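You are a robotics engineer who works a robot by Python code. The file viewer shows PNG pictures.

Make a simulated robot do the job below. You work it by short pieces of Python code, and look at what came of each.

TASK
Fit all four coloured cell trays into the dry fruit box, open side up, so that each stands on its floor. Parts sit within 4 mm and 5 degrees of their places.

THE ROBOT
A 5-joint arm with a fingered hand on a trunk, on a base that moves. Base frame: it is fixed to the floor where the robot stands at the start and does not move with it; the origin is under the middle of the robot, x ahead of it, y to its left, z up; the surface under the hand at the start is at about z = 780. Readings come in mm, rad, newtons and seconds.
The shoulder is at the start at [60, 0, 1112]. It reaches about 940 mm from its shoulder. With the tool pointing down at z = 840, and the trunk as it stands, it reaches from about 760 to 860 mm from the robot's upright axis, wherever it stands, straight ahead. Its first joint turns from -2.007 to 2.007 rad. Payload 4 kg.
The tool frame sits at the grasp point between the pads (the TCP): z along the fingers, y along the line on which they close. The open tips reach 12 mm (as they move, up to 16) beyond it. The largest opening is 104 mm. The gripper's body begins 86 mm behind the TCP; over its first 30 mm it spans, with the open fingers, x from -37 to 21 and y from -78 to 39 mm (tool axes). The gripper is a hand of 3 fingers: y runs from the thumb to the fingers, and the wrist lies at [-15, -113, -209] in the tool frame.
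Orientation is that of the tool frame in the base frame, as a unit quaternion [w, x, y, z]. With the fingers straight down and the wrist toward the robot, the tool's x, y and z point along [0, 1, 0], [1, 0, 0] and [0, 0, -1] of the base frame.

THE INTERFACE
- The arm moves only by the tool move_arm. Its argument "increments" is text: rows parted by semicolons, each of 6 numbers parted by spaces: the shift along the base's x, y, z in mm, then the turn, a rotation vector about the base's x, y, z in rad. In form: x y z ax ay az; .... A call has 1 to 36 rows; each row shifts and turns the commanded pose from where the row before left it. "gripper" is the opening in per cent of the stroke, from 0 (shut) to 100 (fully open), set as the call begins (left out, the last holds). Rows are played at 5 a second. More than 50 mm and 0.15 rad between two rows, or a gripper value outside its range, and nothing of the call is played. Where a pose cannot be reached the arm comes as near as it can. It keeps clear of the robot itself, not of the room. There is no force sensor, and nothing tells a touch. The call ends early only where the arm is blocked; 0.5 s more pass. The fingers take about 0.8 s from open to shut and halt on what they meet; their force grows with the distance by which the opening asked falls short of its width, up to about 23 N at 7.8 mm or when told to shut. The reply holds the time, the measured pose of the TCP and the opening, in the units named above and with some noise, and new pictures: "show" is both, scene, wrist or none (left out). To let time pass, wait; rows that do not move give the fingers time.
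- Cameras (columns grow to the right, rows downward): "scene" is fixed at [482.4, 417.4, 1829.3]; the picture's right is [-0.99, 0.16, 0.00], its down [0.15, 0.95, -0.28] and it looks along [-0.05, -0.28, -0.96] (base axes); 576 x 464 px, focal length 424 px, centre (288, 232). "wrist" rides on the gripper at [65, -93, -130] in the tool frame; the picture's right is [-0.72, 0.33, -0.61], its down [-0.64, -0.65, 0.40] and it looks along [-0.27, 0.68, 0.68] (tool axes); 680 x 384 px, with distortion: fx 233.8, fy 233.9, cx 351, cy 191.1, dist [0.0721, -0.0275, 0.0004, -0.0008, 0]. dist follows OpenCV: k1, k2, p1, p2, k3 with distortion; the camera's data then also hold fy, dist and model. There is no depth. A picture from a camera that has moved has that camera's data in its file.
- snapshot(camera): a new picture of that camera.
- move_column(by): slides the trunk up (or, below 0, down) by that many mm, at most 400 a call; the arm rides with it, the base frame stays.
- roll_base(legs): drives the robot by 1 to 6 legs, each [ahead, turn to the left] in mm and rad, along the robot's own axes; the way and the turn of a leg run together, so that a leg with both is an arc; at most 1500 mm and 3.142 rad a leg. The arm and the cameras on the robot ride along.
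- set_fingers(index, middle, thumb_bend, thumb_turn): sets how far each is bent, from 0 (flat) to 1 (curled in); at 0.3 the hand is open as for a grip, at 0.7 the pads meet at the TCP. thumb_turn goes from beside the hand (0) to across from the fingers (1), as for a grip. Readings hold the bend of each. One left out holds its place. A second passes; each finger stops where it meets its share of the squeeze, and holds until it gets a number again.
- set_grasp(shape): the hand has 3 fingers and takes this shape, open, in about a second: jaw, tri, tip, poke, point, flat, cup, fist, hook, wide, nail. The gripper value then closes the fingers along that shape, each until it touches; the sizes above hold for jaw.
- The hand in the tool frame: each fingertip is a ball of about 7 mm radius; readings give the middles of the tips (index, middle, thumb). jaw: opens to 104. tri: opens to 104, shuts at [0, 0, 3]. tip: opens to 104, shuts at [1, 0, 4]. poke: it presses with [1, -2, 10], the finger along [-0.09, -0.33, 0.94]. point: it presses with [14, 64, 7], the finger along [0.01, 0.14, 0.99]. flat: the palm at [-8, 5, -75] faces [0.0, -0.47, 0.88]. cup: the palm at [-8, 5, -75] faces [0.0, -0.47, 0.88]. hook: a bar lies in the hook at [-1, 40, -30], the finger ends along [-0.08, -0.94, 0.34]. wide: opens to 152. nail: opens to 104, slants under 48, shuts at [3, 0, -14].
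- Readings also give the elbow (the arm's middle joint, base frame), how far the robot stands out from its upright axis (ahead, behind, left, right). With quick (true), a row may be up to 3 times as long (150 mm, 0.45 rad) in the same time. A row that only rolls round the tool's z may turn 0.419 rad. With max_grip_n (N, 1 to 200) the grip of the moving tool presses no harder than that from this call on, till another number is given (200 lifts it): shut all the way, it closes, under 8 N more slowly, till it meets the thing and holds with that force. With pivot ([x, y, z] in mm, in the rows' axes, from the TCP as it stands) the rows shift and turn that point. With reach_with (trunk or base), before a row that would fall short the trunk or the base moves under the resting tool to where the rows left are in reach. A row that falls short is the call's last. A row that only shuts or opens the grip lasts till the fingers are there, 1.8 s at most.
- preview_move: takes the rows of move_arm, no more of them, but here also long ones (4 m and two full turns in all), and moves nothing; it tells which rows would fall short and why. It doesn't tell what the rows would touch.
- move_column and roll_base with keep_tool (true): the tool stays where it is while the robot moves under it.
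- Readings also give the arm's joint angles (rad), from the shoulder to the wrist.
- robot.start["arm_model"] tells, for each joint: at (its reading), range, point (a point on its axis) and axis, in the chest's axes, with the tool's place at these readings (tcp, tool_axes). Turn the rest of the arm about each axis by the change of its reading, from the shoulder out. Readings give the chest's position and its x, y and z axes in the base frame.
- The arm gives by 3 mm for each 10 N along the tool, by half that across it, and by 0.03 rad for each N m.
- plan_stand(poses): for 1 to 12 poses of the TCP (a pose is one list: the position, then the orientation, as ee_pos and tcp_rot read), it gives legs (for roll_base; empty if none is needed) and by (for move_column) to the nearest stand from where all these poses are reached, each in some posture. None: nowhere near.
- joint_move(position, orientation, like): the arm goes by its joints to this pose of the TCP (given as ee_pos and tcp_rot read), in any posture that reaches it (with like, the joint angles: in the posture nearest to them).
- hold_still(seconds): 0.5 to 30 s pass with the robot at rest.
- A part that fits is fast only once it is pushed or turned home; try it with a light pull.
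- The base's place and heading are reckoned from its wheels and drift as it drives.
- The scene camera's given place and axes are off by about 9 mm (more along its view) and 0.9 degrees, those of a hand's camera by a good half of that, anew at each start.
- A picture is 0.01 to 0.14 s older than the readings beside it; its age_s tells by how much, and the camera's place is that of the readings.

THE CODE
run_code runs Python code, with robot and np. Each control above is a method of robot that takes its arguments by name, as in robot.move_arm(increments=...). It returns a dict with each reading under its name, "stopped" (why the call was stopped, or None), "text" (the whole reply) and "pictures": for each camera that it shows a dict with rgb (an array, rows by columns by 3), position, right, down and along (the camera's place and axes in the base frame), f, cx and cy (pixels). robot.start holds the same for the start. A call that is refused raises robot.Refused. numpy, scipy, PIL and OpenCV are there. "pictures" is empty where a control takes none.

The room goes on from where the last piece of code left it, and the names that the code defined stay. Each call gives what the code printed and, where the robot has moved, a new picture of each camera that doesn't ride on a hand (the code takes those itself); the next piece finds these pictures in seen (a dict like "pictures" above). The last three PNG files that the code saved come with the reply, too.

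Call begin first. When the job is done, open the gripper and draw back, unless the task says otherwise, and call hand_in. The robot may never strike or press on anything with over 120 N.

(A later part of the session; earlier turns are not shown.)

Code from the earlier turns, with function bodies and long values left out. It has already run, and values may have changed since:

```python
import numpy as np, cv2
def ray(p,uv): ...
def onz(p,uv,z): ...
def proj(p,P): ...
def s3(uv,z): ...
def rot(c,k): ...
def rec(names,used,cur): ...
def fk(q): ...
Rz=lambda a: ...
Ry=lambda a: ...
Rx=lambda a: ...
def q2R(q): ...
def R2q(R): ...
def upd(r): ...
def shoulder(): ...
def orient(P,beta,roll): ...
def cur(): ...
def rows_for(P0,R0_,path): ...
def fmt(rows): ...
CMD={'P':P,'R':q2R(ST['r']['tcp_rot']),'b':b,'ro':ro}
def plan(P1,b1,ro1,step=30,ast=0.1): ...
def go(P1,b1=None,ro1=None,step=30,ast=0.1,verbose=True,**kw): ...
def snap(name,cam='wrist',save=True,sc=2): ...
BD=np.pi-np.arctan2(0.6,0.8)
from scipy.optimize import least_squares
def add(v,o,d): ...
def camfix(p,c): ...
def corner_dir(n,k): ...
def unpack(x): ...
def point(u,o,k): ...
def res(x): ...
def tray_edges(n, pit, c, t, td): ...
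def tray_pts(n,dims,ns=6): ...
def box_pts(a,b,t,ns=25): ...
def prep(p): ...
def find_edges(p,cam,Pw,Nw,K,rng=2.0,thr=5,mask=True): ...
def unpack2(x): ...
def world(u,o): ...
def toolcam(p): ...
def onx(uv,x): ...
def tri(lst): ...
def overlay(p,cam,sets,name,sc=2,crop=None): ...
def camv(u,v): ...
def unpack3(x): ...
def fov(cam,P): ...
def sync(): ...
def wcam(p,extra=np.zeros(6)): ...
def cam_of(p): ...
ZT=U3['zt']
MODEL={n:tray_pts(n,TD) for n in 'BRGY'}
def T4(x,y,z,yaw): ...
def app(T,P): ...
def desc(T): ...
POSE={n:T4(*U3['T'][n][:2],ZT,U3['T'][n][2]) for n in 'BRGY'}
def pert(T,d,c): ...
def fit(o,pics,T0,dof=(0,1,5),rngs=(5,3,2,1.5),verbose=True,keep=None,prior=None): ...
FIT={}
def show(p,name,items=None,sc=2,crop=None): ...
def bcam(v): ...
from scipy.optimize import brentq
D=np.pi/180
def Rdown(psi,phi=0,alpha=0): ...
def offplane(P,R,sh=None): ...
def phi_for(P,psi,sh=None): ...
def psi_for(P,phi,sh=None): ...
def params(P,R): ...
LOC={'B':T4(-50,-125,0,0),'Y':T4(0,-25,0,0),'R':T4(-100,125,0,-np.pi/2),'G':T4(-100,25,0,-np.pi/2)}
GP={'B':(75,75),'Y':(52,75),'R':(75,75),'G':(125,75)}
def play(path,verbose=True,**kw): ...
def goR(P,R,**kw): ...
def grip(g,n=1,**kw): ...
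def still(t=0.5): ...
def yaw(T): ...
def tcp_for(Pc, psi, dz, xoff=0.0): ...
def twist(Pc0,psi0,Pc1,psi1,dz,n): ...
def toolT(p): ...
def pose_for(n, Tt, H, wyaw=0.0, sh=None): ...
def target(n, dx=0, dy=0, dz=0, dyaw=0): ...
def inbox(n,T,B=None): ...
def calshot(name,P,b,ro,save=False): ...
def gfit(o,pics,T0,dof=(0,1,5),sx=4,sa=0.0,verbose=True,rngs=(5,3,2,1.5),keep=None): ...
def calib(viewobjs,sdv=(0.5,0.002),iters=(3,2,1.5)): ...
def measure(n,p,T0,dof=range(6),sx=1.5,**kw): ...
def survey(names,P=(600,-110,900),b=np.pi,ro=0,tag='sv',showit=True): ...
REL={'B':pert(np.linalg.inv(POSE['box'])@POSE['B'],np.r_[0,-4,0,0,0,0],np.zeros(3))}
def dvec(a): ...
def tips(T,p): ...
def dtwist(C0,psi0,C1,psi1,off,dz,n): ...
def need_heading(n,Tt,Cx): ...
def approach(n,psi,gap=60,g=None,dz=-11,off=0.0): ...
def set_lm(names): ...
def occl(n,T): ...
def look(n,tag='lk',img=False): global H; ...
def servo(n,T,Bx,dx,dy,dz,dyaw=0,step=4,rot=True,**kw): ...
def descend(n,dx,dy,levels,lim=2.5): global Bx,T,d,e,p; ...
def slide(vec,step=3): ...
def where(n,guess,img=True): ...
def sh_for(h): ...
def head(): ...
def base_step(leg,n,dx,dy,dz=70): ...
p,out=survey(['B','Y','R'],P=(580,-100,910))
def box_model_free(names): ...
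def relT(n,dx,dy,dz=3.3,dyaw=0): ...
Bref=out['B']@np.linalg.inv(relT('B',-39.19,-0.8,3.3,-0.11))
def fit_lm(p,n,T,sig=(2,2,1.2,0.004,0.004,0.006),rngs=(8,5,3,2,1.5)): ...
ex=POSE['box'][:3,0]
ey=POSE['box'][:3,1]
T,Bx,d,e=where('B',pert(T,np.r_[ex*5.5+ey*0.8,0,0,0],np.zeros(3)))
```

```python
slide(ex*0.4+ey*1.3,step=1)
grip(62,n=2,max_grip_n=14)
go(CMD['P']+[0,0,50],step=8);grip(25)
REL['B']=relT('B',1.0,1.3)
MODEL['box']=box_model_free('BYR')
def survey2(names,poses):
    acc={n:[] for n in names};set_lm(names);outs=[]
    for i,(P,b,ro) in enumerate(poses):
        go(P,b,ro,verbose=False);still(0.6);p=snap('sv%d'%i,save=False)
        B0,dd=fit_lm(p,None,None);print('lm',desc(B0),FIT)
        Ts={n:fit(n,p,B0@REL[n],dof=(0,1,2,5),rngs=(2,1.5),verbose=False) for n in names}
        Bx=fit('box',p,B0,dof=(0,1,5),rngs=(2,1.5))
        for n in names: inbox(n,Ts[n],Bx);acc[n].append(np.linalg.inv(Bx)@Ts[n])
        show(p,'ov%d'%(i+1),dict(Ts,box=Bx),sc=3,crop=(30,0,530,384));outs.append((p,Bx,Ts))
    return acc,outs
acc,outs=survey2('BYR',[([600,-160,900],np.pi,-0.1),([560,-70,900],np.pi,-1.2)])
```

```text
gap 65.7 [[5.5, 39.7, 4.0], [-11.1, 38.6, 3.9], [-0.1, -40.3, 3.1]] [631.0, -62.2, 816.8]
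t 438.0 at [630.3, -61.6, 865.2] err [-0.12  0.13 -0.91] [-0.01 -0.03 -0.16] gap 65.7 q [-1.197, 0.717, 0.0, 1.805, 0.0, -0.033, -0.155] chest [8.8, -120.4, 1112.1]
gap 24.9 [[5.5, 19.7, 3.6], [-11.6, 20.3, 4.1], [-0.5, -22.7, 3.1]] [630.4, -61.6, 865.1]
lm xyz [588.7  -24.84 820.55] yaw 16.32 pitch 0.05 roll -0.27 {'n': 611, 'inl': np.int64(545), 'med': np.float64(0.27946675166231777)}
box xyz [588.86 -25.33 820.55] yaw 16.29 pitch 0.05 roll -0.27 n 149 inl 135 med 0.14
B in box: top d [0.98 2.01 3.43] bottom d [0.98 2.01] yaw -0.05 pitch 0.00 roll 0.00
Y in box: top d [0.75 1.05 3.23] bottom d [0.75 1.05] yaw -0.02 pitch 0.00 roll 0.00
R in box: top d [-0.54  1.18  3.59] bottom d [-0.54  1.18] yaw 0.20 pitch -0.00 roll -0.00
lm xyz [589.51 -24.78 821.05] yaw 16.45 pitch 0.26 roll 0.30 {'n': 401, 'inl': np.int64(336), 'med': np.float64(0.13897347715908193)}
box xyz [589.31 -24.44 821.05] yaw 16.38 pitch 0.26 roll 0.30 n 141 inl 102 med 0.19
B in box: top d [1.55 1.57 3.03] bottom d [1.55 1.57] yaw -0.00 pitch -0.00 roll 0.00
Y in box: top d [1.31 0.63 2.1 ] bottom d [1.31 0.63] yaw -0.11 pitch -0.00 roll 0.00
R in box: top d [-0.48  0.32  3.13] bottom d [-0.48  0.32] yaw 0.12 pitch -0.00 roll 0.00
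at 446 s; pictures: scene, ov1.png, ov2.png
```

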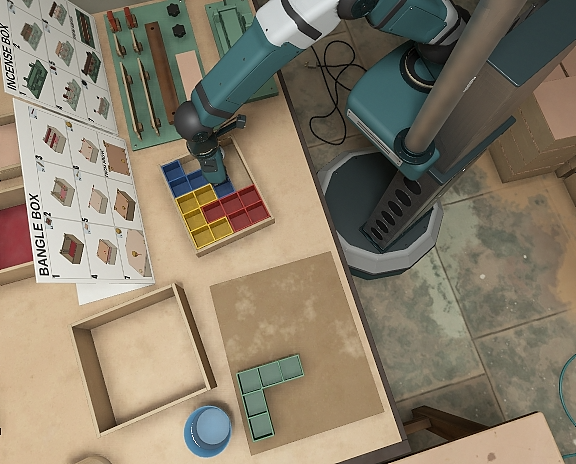

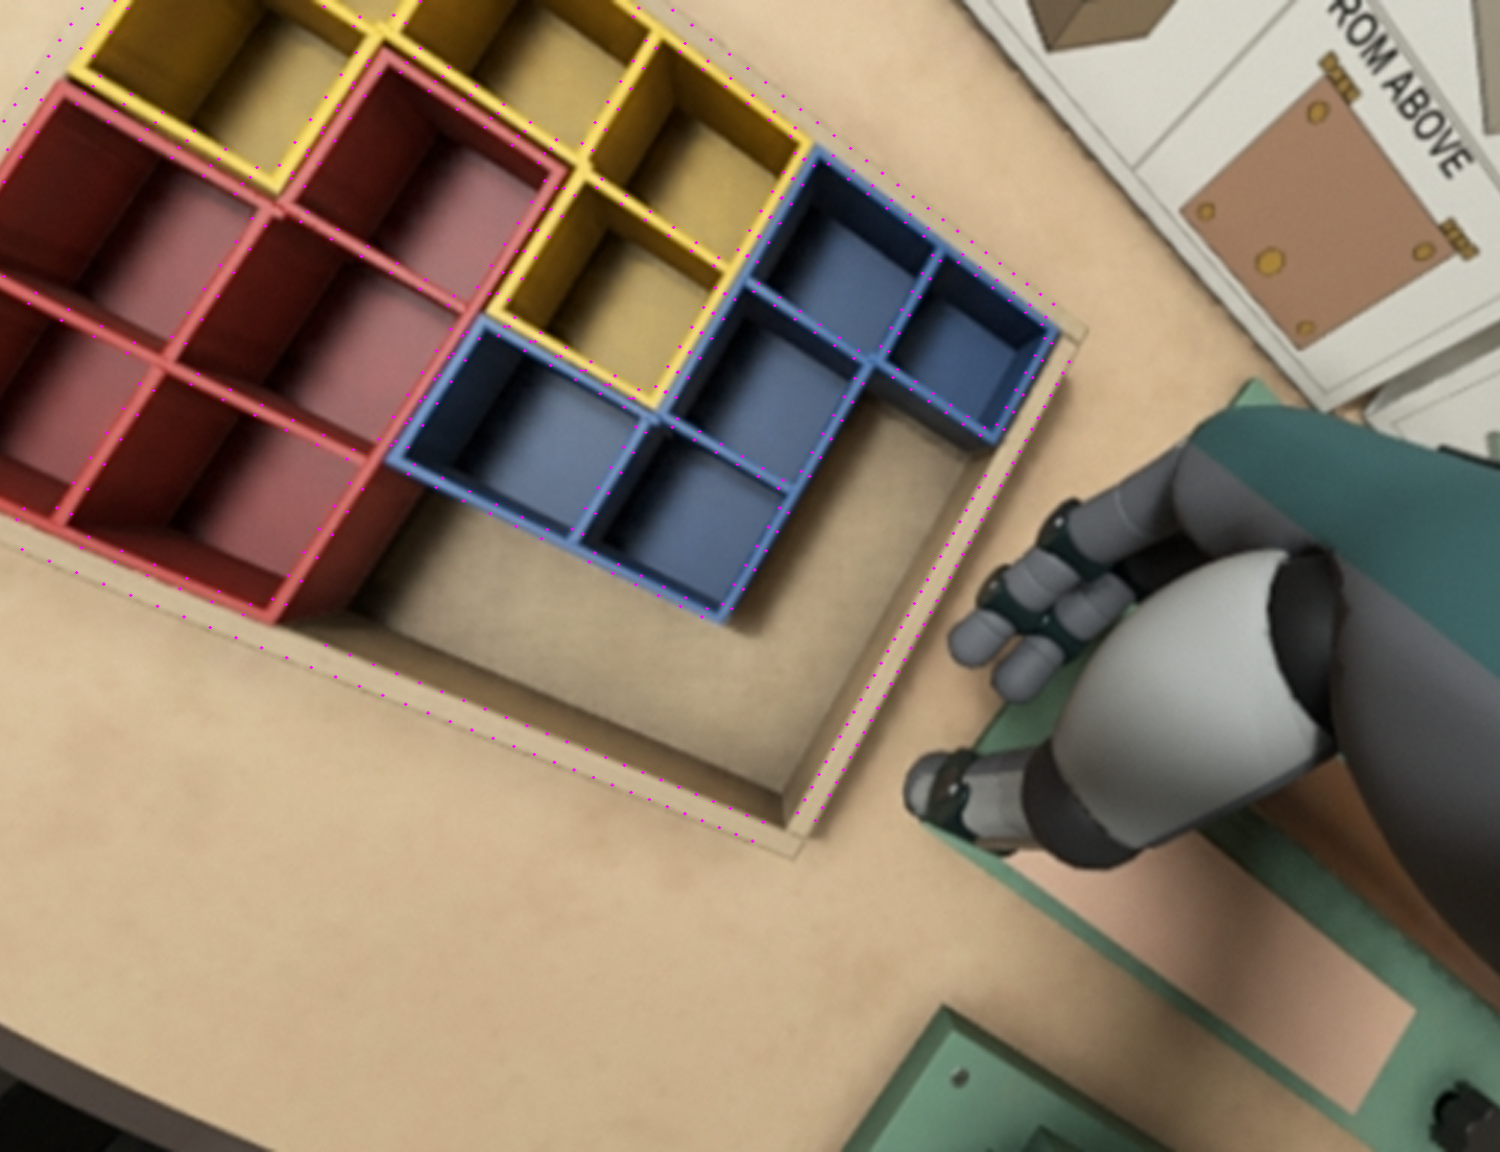

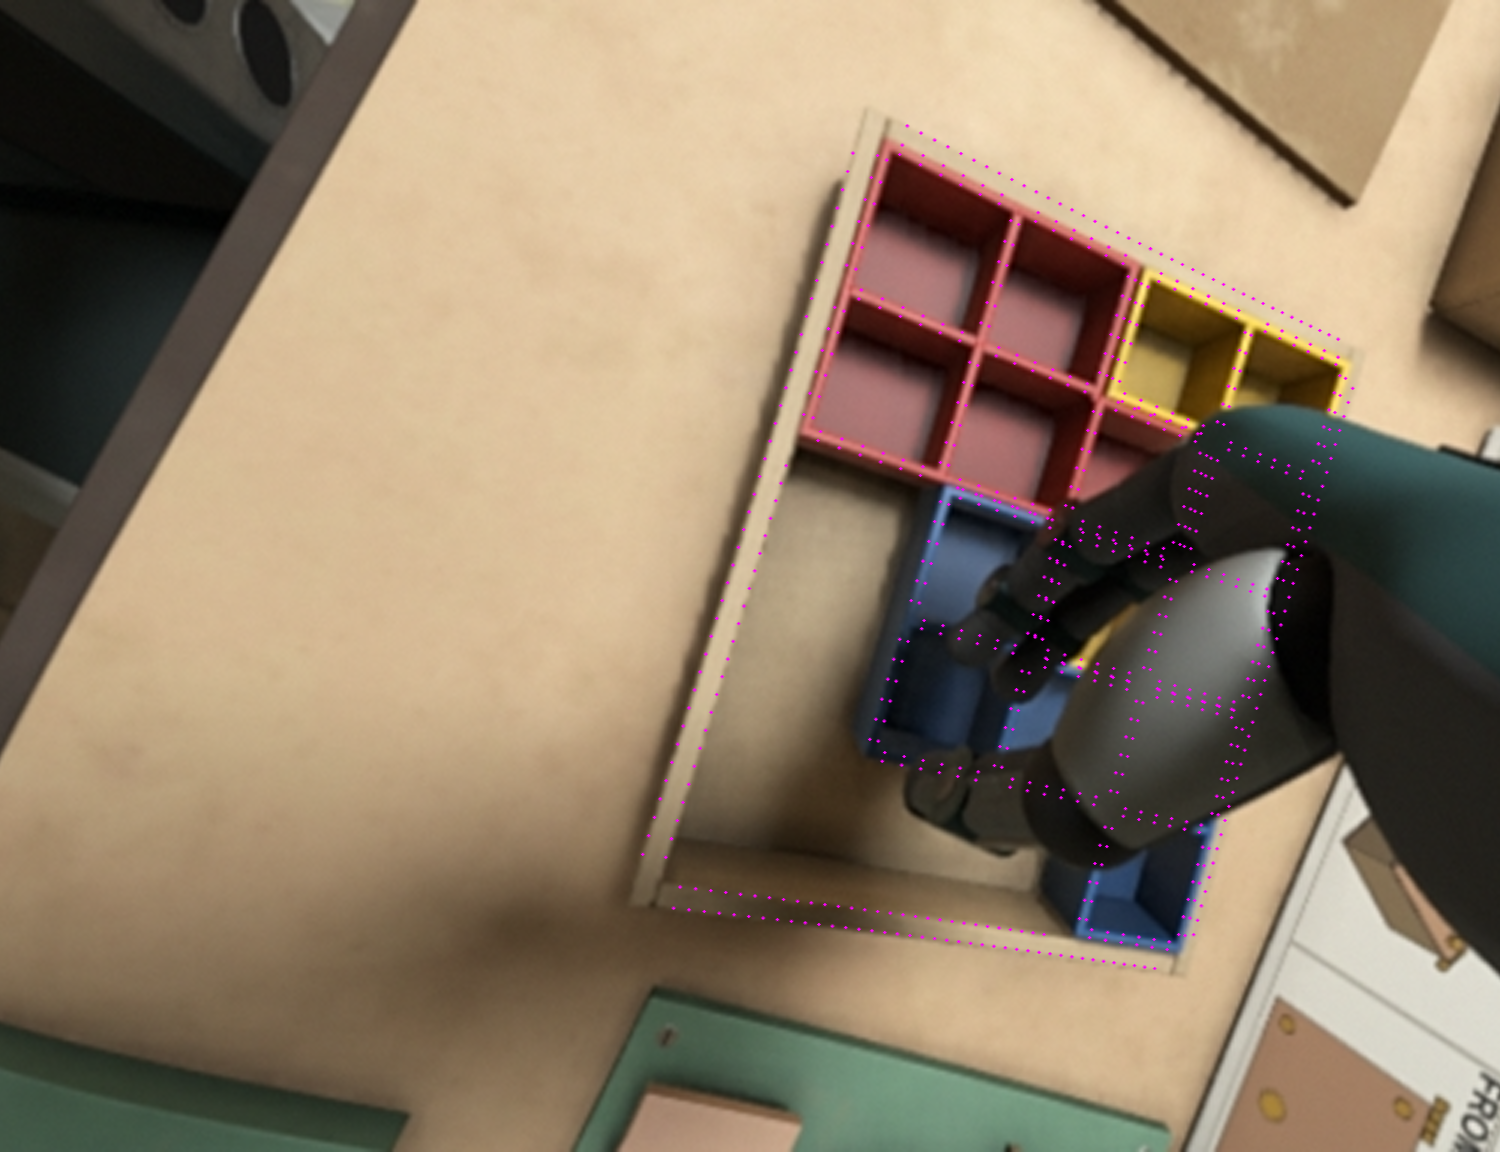

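```python
REL['B']=relT('B',1.1,1.9,3.3,-0.03);REL['Y']=relT('Y',0.85,0.95,3.2,-0.04);REL['R']=relT('R',-0.5,1.0,3.4,0.17)
POSE['box']=T4(589.0,-25.0,820.8,16.33*D);set_lm('BYR');ex=POSE['box'][:3,0];ey=POSE['box'][:3,1]
go([540,0,960],np.pi,0,verbose=False)
r=upd(robot.roll_base(legs=[[0,59*D]],keep_tool=True));print(r['stopped'],r['text'].splitlines()[-1],head()/D,r['chest position']);sync()
go([480,250,930],BD,0)
psi=yaw(POSE['G'])+45*D
P,R,f=tcp_for(app(POSE['G'],[100,50,0])[0]+3.5*dvec(psi),psi,80);b,ro=params(P,R);print(robot.preview_move(increments=fmt(plan(P,b,ro)[1]))['text'])
Cx,T=approach('G',psi,gap=37,g=(100,50),off=3.5)
grip(0,n=5,max_grip_n=3);still();p=snap('g1',save=False)
T=gfit('G',p,T,dof=range(6),sx=1.5,sa=0.05);print(tips(T,p));show(p,'ov1',{'G':T})
```

```text
None chest axes: [[1.0, -0.0001, -0.0001], [0.0001, 1.0, 0.0], [0.0001, 0.0, 1.0]] -0.005729577932209639 [8.7, -120.5, 1112.1]
t 460.2 at [480.2, 248.5, 931.5] err [ 0.2 -1.5  1.5] [ 0.03  0.05 -0.24] gap 24.4 q [-0.703, 0.482, 0.0, 1.99, 0.0, 0.028, 0.002] chest [8.6, -120.4, 1112.1]
every row is in reach
fingertips at the last pose, as now bent (base frame): [[544.0, 497.0, 904.0], [558.0, 486.0, 904.0], [524.0, 461.0, 905.0]]
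gap 35.2 [[5.7, 25.4, 4.3], [-11.7, 26.1, 3.6], [0.0, -27.2, 3.0]] [480.2, 248.7, 931.4]
G xyz [443.09 414.27 824.18] yaw 7.48 pitch 0.00 roll 0.00 n 129 inl 117 med 0.15
phi -1.0668658343942485 offset seen [0.03 4.1  0.  ]
[[114.86  71.4   16.06]
 [127.61  59.56  17.07]
 [ 81.55  30.3   17.59]]
t 466.4 at [536.9, 480.9, 817.2] err [ 0.16 -0.72  0.96] [-0.16  0.02 -0.01] gap 35.2 q [-0.89, 1.225, 0.0, 0.929, 0.0, 0.342, -0.03] chest [8.6, -120.3, 1112.1]
gap 18.0 [[5.8, 13.1, 3.7], [-10.4, 16.8, 4.1], [0.0, -18.0, 3.1]] [536.8, 481.1, 816.8]
G xyz [439.08 416.38 824.72] yaw 6.99 pitch 0.03 roll -0.04 n 107 inl 102 med 0.15
[[110.12  65.78 -11.54]
 [124.24  57.01 -11.66]
 [ 92.36  39.6  -10.79]]
at 468 s; pictures: scene, ov1.png
```

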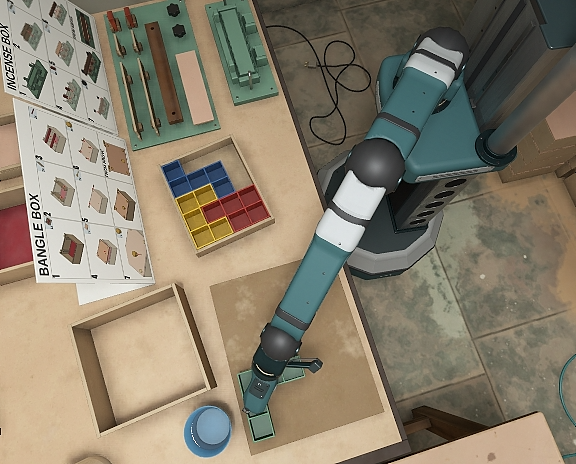

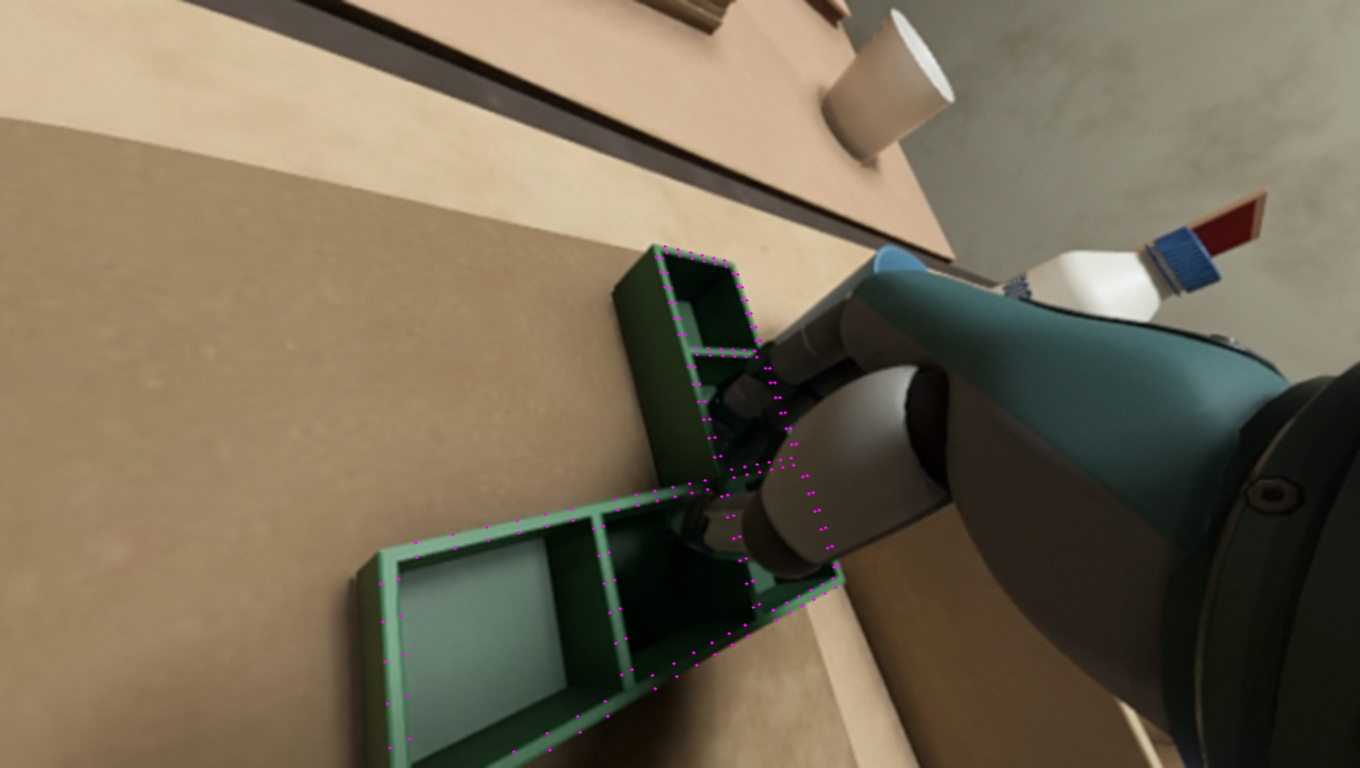

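```python
C1=np.array([455,320,Cx[2]])
play(dtwist(Cx,psi,C1,psi-5*D,3.5,-11,30));still();p=snap('g2',save=False)
T=gfit('G',p,pert(T,np.r_[C1-Cx,0,0,-5*D],app(T,[100,50,0])[0]),dof=range(6),sx=2.5,sa=0.06)
psi2=24*D
play(dtwist(C1,psi-5*D,C1,psi2,3.5,-11,14));still();p=snap('g3',save=False)
T=gfit('G',p,pert(T,np.r_[0,0,0,0,0,psi2-psi+5*D],app(T,[100,50,0])[0]),dof=range(6),sx=2.5,sa=0.06);print(tips(T,p));show(p,'ov1',{'G':T})
```

```text
phi end 0.0666256259256395
t 474.7 at [454.9, 320.5, 817.4] err [-1.37 -3.09  1.13] [-0.05 -0.05  0.14] gap 18.1 chest z 1112.1
G xyz [352.01 266.19 825.06] yaw 1.82 pitch 0.11 roll -0.02 n 102 inl 95 med 0.16
phi end 17.482566936005
t 478.4 at [457.2, 319.7, 817.8] err [-0.84 -2.07  1.24] [-0.   -0.06  0.03] gap 18.1 chest z 1112.2
G xyz [342.3  307.66 828.59] yaw -19.89 pitch 1.66 roll -0.04 n 102 inl 90 med 0.16
[[109.2   64.32  -9.38]
 [122.72  55.01 -12.73]
 [ 93.05  38.28  -9.82]]
at 479 s; pictures: scene, ov1.png
```

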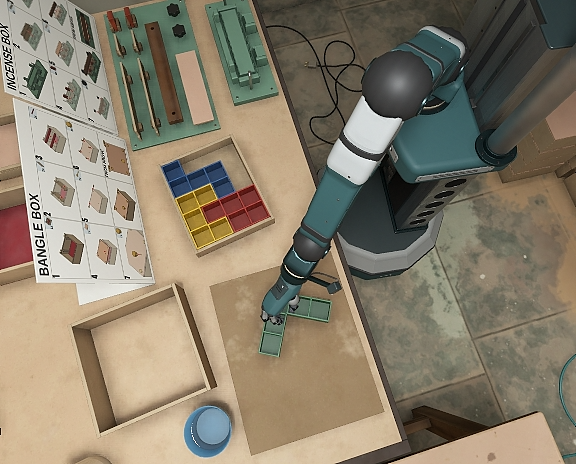

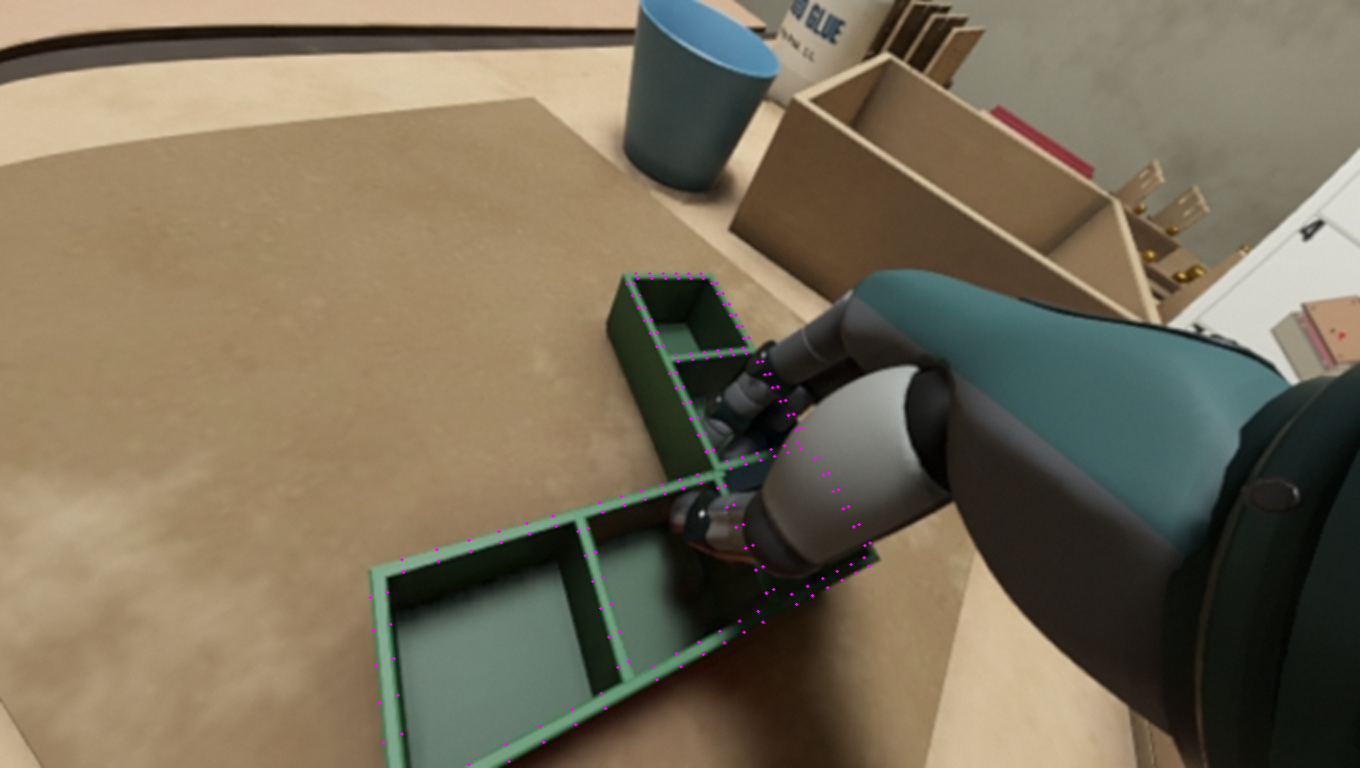

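```python
grip(37,n=2)
go(CMD['P']-CMD['R'][:,2]*34,step=8);go(CMD['P']+[0,0,40],step=20);grip(25)
CMD['P']=CMD['P']+[-0.7,-1.8,1.0]
go([470,250,900],np.pi-0.2,0);still();p=snap('g4',save=False)
T=gfit('G',p,T4(*T[:2,3],ZT,yaw(T)),dof=(0,1,2,5),sx=3,sa=0.05);POSE['G']=T4(*T[:2,3],ZT,yaw(T))
SK=-22*D;GP['G']=(105,74)
psi=yaw(POSE['G'])+np.pi/2+SK
Cx=app(POSE['G'],np.r_[GP['G'],0])[0]
grip(83)
P,R,f=tcp_for(Cx,psi,70);goR(P,R,verbose=False)
P,R,f=tcp_for(Cx,psi,17);goR(P,R,step=15);still();p=snap('g5',save=False)
T=gfit('G',p,POSE['G'],dof=(0,1,2,5),sx=2.5);print(f/D,tips(T,p));show(p,'ov1',{'G':T})
Pp=app(target('G',0.5,0.35,4),np.r_[GP['G'],0])[0];fG=tcp_for(Pp,yaw(POSE['box'])+SK,-12)[2]
need=brentq(lambda a:tcp_for(Cx,a,-12)[2]-fG,0.3,1.3);print('phi place',fG/D,'need tool heading',need/D,'now',psi/D)
```

```text
gap 39.9 [[5.6, 27.5, 3.9], [-10.8, 26.6, 3.7], [0.4, -28.2, 2.8]] [457.3, 319.8, 817.2]
t 482.0 at [461.9, 310.7, 849.4] err [-0.3  -1.74  0.42] [-0.28 -0.06  0.03] gap 40.1 q [-0.78, 0.721, 0.0, 1.941, 0.0, -0.222, 0.478] chest [8.6, -120.4, 1112.1]
t 482.8 at [460.6, 310.3, 888.0] err [-1.6  -2.14 -0.98] [-0.28 -0.06  0.04] gap 40.1 q [-0.778, 0.627, 0.0, 1.96, 0.0, -0.145, 0.476] chest [8.5, -120.5, 1112.1]
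gap 26.5 [[5.1, 19.2, 4.5], [-10.4, 18.7, 3.8], [-0.1, -19.7, 1.9]] [460.9, 309.9, 889.1]
t 486.5 at [468.9, 251.2, 900.1] err [-1.1  1.2  0.1] [-0.19  0.11 -0.16] gap 28.3 q [-0.717, 0.695, 0.0, 1.614, 0.0, 0.635, 0.003] chest [8.9, -120.2, 1112.1]
G xyz [351.06 303.6  825.39] yaw -18.57 pitch 0.00 roll 0.00 n 189 inl 169 med 0.16
gap 85.4 [[6.2, 50.0, 2.7], [-11.0, 49.9, 3.5], [-0.7, -51.1, 2.7]] [468.8, 251.5, 900.2]
t 490.6 at [472.5, 341.2, 842.7] err [-0.45 -0.13 -1.53] [-0.1   0.26 -0.29] gap 85.5 q [-0.829, 0.792, 0.0, 1.744, 0.0, -0.035, -0.037] chest [8.7, -120.3, 1112.1]
G xyz [351.77 303.94 824.6 ] yaw -18.54 pitch 0.00 roll 0.00 n 100 inl 87 med 0.19
-1.4491582930503133 [[115.91 121.97  15.25]
 [131.8  115.34  14.84]
 [ 83.91  25.83  15.84]]
phi place 3.7908483212554547 need tool heading 41.97624298207815 now 49.42754251206069
at 491 s; pictures: scene, ov1.png
```

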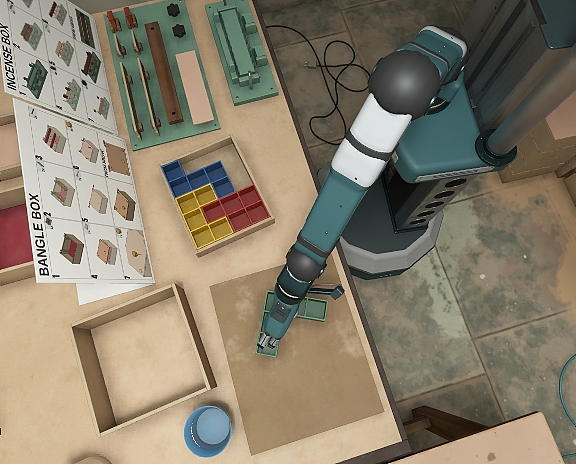

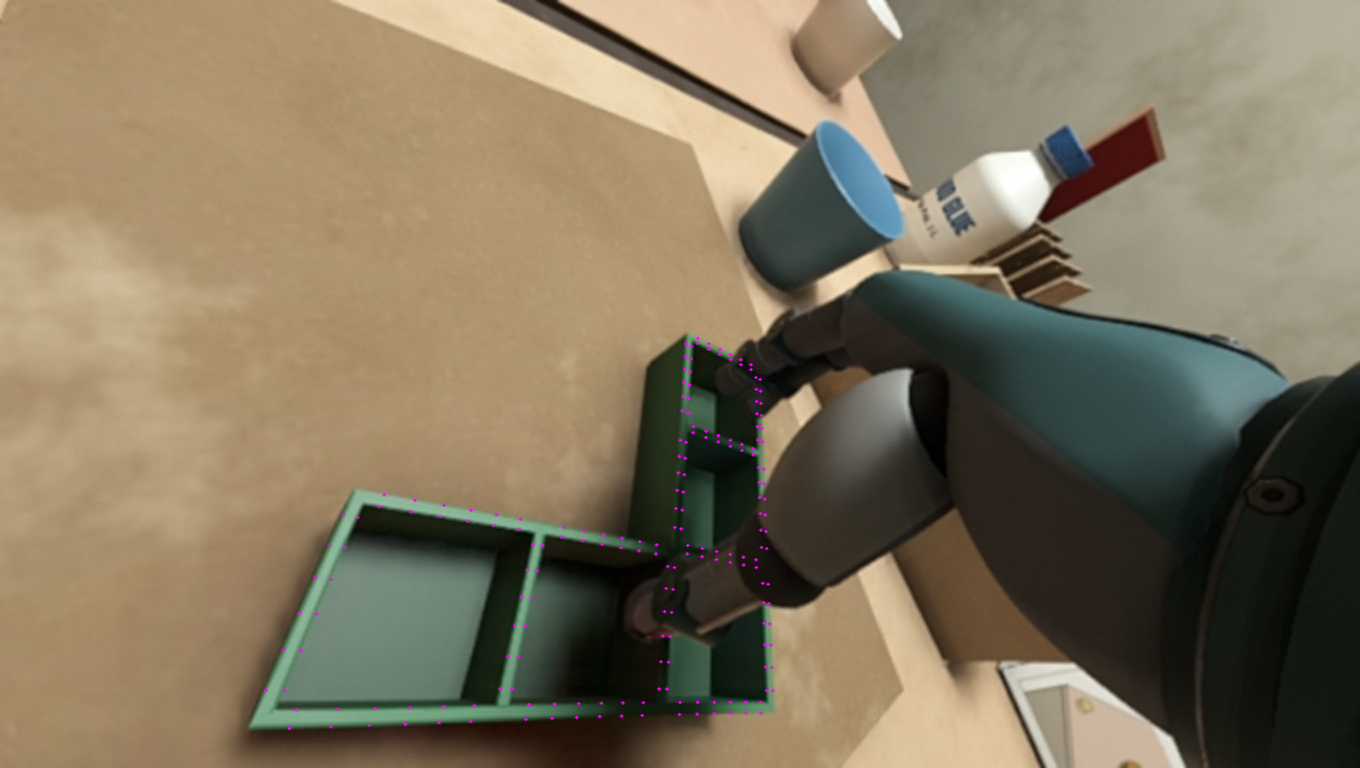

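```python
Cx=Cx+0.8*dvec(psi)
P,R,f=tcp_for(Cx,psi,-11.5);goR(P,R,step=8)
grip(0,n=6,max_grip_n=3);still();p=snap('g6',save=False)
T=gfit('G',p,T,dof=range(6),sx=2,sa=0.04);print(tips(T,p),'skew',(psi-yaw(T)-np.pi/2)/D)
psi1=psi+(need-SK-np.pi/2-yaw(T))-0.6*D
play(dtwist(Cx,psi,Cx,psi1,0,-11.5,7));grip(78,n=2);still();p=snap('g7',save=False)
T=gfit('G',p,pert(T,np.r_[0,0,0,0,0,psi1-psi],app(T,[105,74,0])[0]),dof=range(6),sx=2,sa=0.04);print(tips(T,p),'want yaw',(need-SK)/D-90);show(p,'ov1',{'G':T})
```

```text
t 492.3 at [473.1, 342.7, 814.6] err [-0.37  0.76 -1.13] [-0.21  0.3  -0.18] gap 85.5 q [-0.829, 0.859, 0.0, 1.719, 0.0, -0.077, -0.037] chest [8.7, -120.3, 1112.1]
gap 57.3 [[6.5, 30.7, 3.0], [-11.7, 38.0, 3.7], [-0.4, -38.4, 3.1]] [473.0, 342.6, 814.6]
G xyz [349.57 305.91 825.23] yaw -19.45 pitch 0.04 roll 0.22 n 92 inl 76 med 0.17
[[109.33 106.74 -14.31]
 [127.53 106.05 -13.86]
 [ 90.53  39.89 -13.55]] skew -21.123075127826382
phi end 3.6015985767577265
t 496.8 at [472.5, 342.4, 815.3] err [-1.32  0.55 -0.55] [-0.17  0.11  0.06] gap 56.9 chest z 1112.1
gap 81.2 [[6.0, 48.3, 3.9], [-10.5, 48.1, 3.5], [0.7, -49.1, 2.6]] [472.5, 342.4, 815.5]
G xyz [344.25 324.96 824.39] yaw -28.22 pitch -0.17 roll -0.04 n 96 inl 77 med 0.20
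[[114.94 123.62 -12.83]
 [130.42 117.93 -13.5 ]
 [ 87.55  30.   -11.52]] want yaw -26.023757017921845
at 498 s; pictures: scene, ov1.png
```

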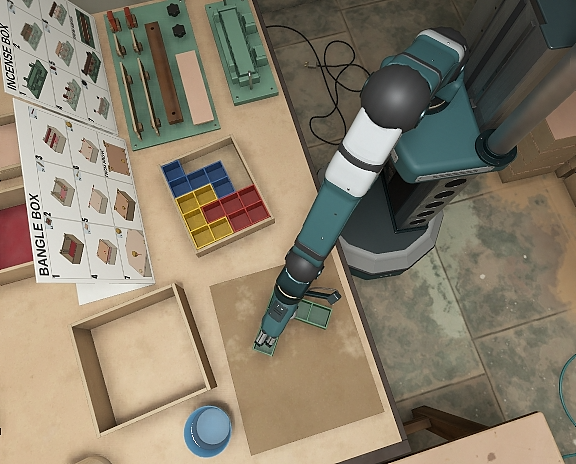

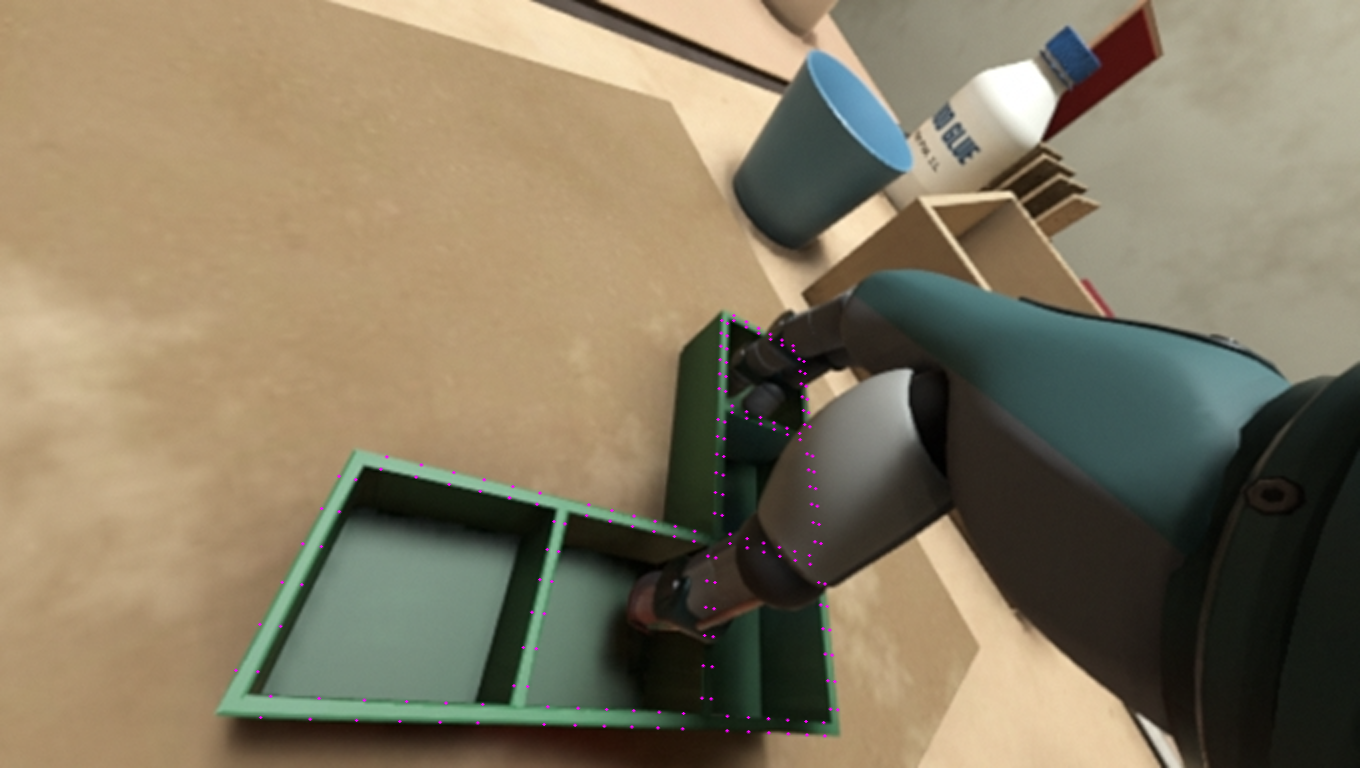

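```python
P,R,f=tcp_for(Cx,43.0*D,-12.5);goR(P,R,step=3)
grip(0,n=5,max_grip_n=16);still();p=snap('g8',save=False)
T=gfit('G',p,T,dof=range(6),sx=1.5,sa=0.03);H=np.linalg.inv(toolT(p))@T;print(tips(T,p))
go(CMD['P']+[0,0,20],step=5)
for k in range(4):
    still(2);p=snap('g9',save=False)
    T=gfit('G',p,toolT(p)@H,dof=range(6),sx=1.5);H=np.linalg.inv(toolT(p))@T
    print('   misfit',pose_for('G',target('G',0.5,0.35,50),H)[2]/D)
print(tips(T,p));show(p,'ov1',{'G':T})
```

```text
t 498.9 at [472.3, 341.9, 813.7] err [-1.49  0.03 -1.14] [ 0.16 -0.01 -0.18] gap 80.9 q [-0.822, 0.859, 0.0, 1.733, 0.0, -0.101, 0.093] chest [8.7, -120.3, 1112.1]
gap 53.2 [[6.1, 28.7, 4.2], [-11.4, 34.7, 3.8], [0.1, -36.8, 3.0]] [472.1, 341.8, 813.3]
G xyz [344.54 323.52 824.22] yaw -27.56 pitch -0.17 roll 0.11 n 93 inl 75 med 0.21
[[108.21 104.45 -15.2 ]
 [126.7  104.23 -15.81]
 [ 92.42  39.16 -14.43]]
t 503.1 at [473.1, 343.5, 834.1] err [-0.69  1.63 -0.74] [ 0.16 -0.01 -0.19] gap 53.1 q [-0.822, 0.813, 0.0, 1.745, 0.0, -0.066, 0.093] chest [8.6, -120.3, 1112.1]
G xyz [343.81 323.7  844.42] yaw -27.81 pitch -0.12 roll 0.26 n 102 inl 85 med 0.20
   misfit -1.295036258521295
G xyz [343.81 323.7  844.41] yaw -27.82 pitch -0.13 roll 0.27 n 99 inl 82 med 0.19
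   misfit -1.3010627257354204
G xyz [343.9  323.55 845.13] yaw -27.76 pitch 0.27 roll 0.24 n 100 inl 84 med 0.20
   misfit -0.8821899254115826
G xyz [343.9  323.56 845.12] yaw -27.76 pitch 0.27 roll 0.24 n 100 inl 84 med 0.20
   misfit -0.8870659861805017
[[108.69 106.94 -14.84]
 [127.19 106.78 -15.31]
 [ 93.12  41.6  -14.17]]
at 511 s; pictures: scene, ov1.png
```

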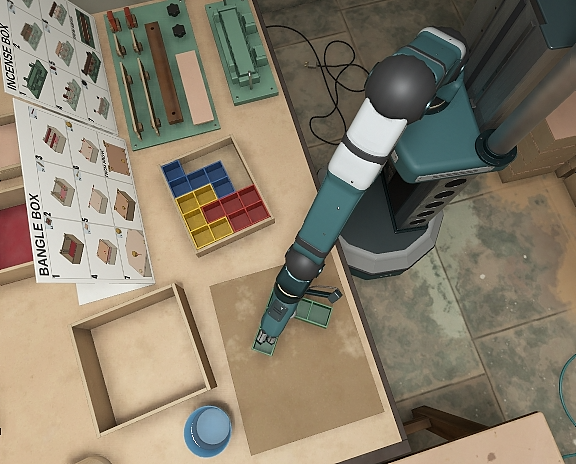

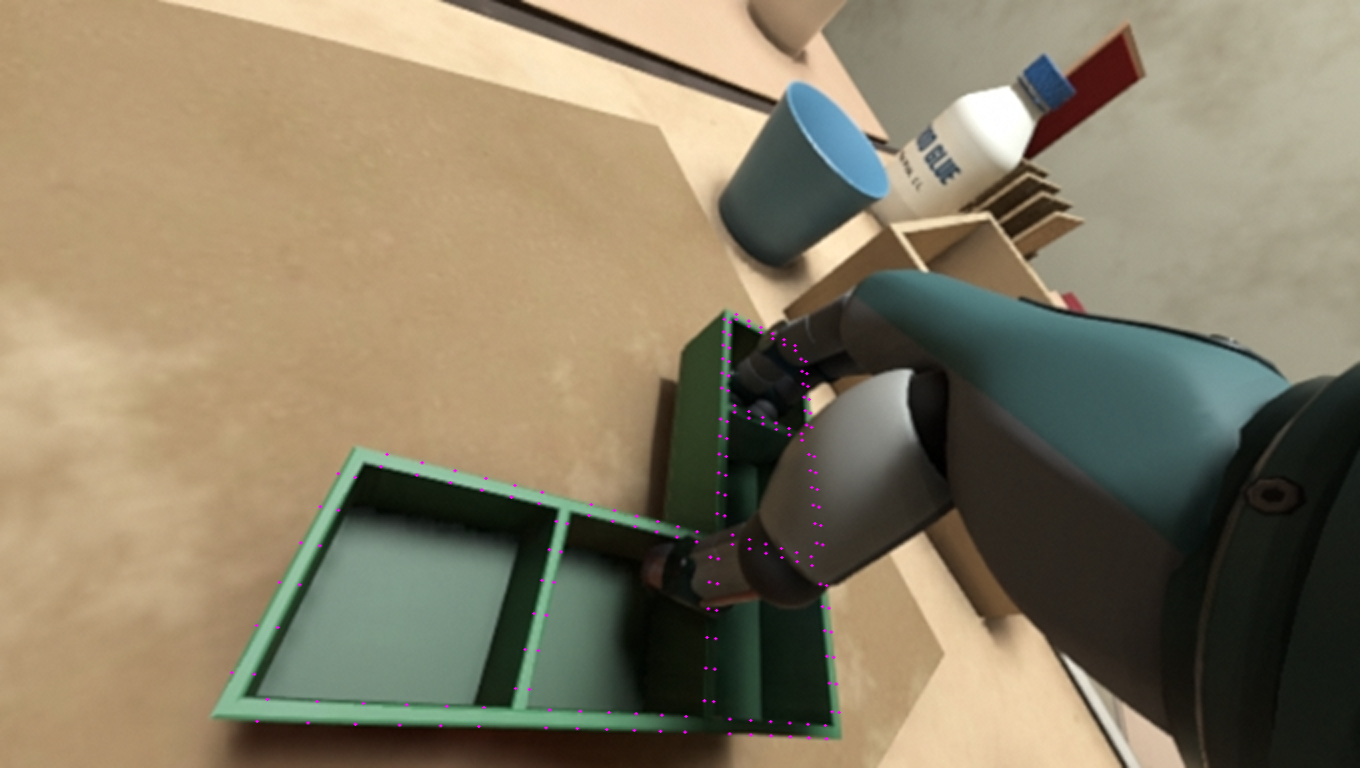

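```python
go(CMD['P']+[0,0,50],step=12)
P,R,t=pose_for('G',target('G',0.5,0.35,70),H);goR(P,R,step=20)
T,Bx,d,e,p=look('G',img=True)
t=pose_for('G',target('G',0.5,0.35,50),H)[2];print('misfit',t/D)
for h in [-30,-20,-10,0,10]: print(h,pose_for('G',target('G',0.5,0.35,50),H,sh=sh_for(h*D))[2]/D)
```

```text
t 512.5 at [474.6, 343.3, 884.8] err [ 0.81  1.43 -0.04] [ 0.11 -0.11 -0.19] gap 53.4 q [-0.822, 0.705, 0.0, 1.763, 0.0, 0.024, 0.093] chest [8.7, -120.3, 1112.1]
t 517.7 at [591.3, -107.5, 878.8] err [ 0.84 -0.27 -1.06] [ 0.12  0.17 -0.08] gap 52.8 q [0.007, 0.545, 0.0, 2.107, 0.0, -0.157, 0.059] chest [8.8, -120.7, 1112.1]
fits 90 104 | 380 465 box shift [1.8  4.98 0.69] [-0.02 -0.23  0.39] slip 2.12
G in box: top d [ 0.25 -3.29 69.27] bottom d [ 0.03 -3.69] yaw -0.56 pitch 0.32 roll -0.61
misfit -1.0136810736810689
-30 1.2694660755766431
-20 0.5665872183738877
-10 -0.204338770421251
0 -1.0155630824003141
10 -1.8359531373464795
at 518 s; pictures: scene, ov1.png
```

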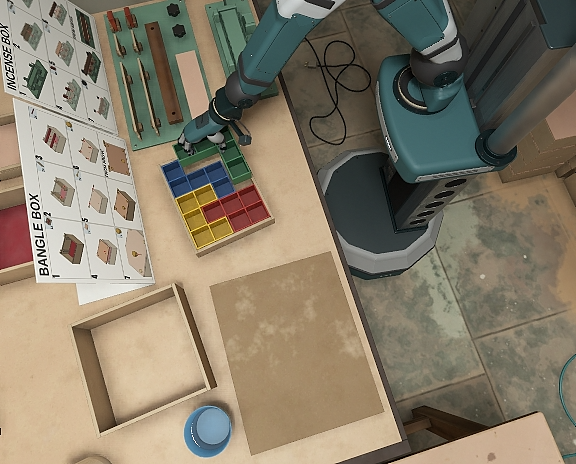

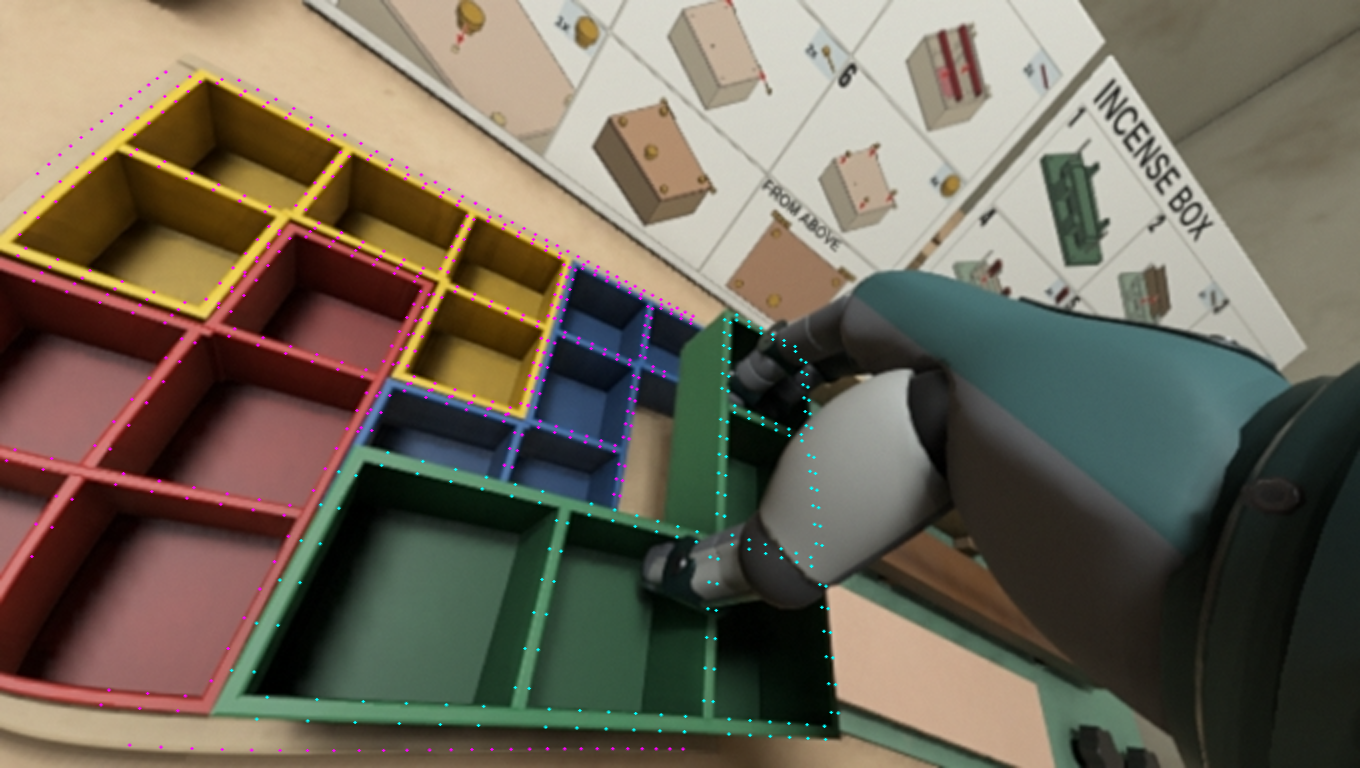

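```python
POSE['box']=T4(Bx[0,3]-1,Bx[1,3]-1,820.8,yaw(Bx)-0.1*D)
t=base_step([0,-7*D],'G',0.5,0.35)
T,Bx,d,e,p=look('G')
t=pose_for('G',Bx@relT('G',0.5,0.35,60),H)[2];print('misfit',t/D)
if t<-0.35*D:
    t=base_step([0,t/0.08*1.0],'G',0.5,0.35);T,Bx,d,e,p=look('G')
servo('G',T,Bx,0.5,0.35,48,step=6)
T,Bx,d,e,p=look('G')
servo('G',T,Bx,0.5,0.35,44,step=3,rot=max(abs(e[0]),abs(e[1]))>0.25)
T,Bx,d,e,p=look('G',img=True)
```

```text
None chest axes: [[0.9924, -0.1231, -0.0001], [0.1231, 0.9924, -0.0001], [0.0001, 0.0001, 1.0]] -7.07100598023294 [8.8, -120.4, 1112.1]
misfit -0.3456760578740965
fits 90 100 | 385 468 box shift [-0.17 -0.32  0.44] [ 0.02 -0.14  0.09] slip 1.93
G in box: top d [ 0.27 -1.01 69.08] bottom d [-0.01 -1.18] yaw 0.01 pitch 0.41 roll -0.25
misfit -0.16938579387164907
misfit roll -0.23
fits 90 103 | 372 444 box shift [ 0.01  0.57 -0.84] [-0.06 -0.09  0.09] slip 1.95
G in box: top d [ 0.67  0.36 47.6 ] bottom d [0.76 0.18] yaw 0.10 pitch -0.13 roll -0.27
misfit roll 0.01
fits 92 102 | 357 425 box shift [-1.05  0.63  1.47] [-0.34  0.05 -0.05] slip 2.48
G in box: top d [ 0.7   0.2  42.79] bottom d [0.8  0.77] yaw -0.06 pitch -0.15 roll 0.86
at 525 s; pictures: scene, ov1.png
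```

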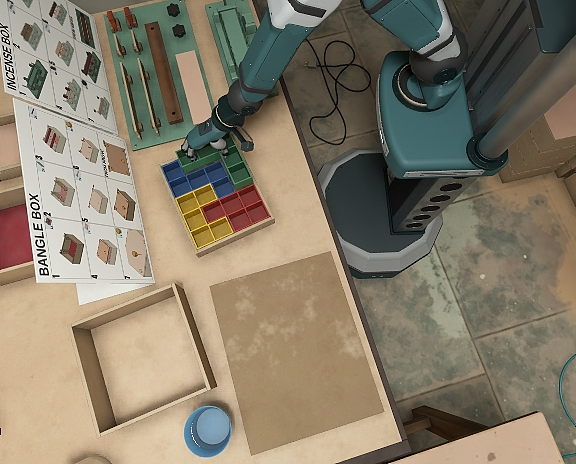

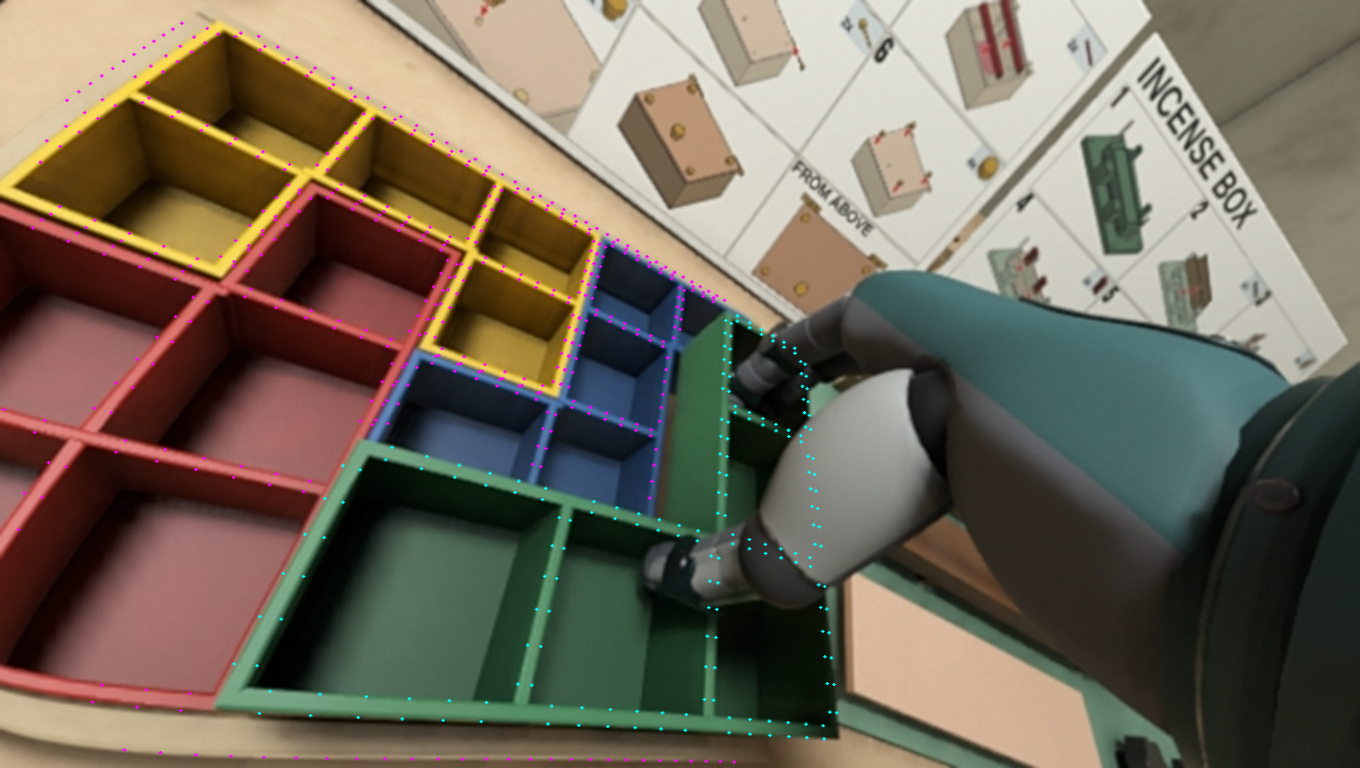

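```python
ok=descend('G',0.5,0.35,[38,33,26],lim=3.0);print(ok)
```

```text
misfit roll -0.04
fits 86 99 | 363 435 box shift [-0.35  0.31  0.1 ] [-0.02 -0.1   0.22] slip 3.09
G in box: top d [-0.32 -0.48 39.06] bottom d [-0.42 -0.16] yaw -0.55 pitch 0.15 roll 0.47
misfit roll 0.06
fits 96 101 | 343 400 box shift [-1.01  0.29  1.  ] [-0.3   0.07 -0.05] slip 1.70
G in box: top d [ 2.18 -0.11 32.62] bottom d [2.27 0.38] yaw -0.18 pitch -0.13 roll 0.73
misfit roll -0.03
fits 94 102 | 326 396 box shift [0.43 0.89 0.94] [-0.14  0.09  0.07] slip 2.34
G in box: top d [-0.51  0.5  26.38] bottom d [-0.44  0.77] yaw -0.33 pitch -0.11 roll 0.40
True
at 529 s; pictures: scene, ov1.png
```

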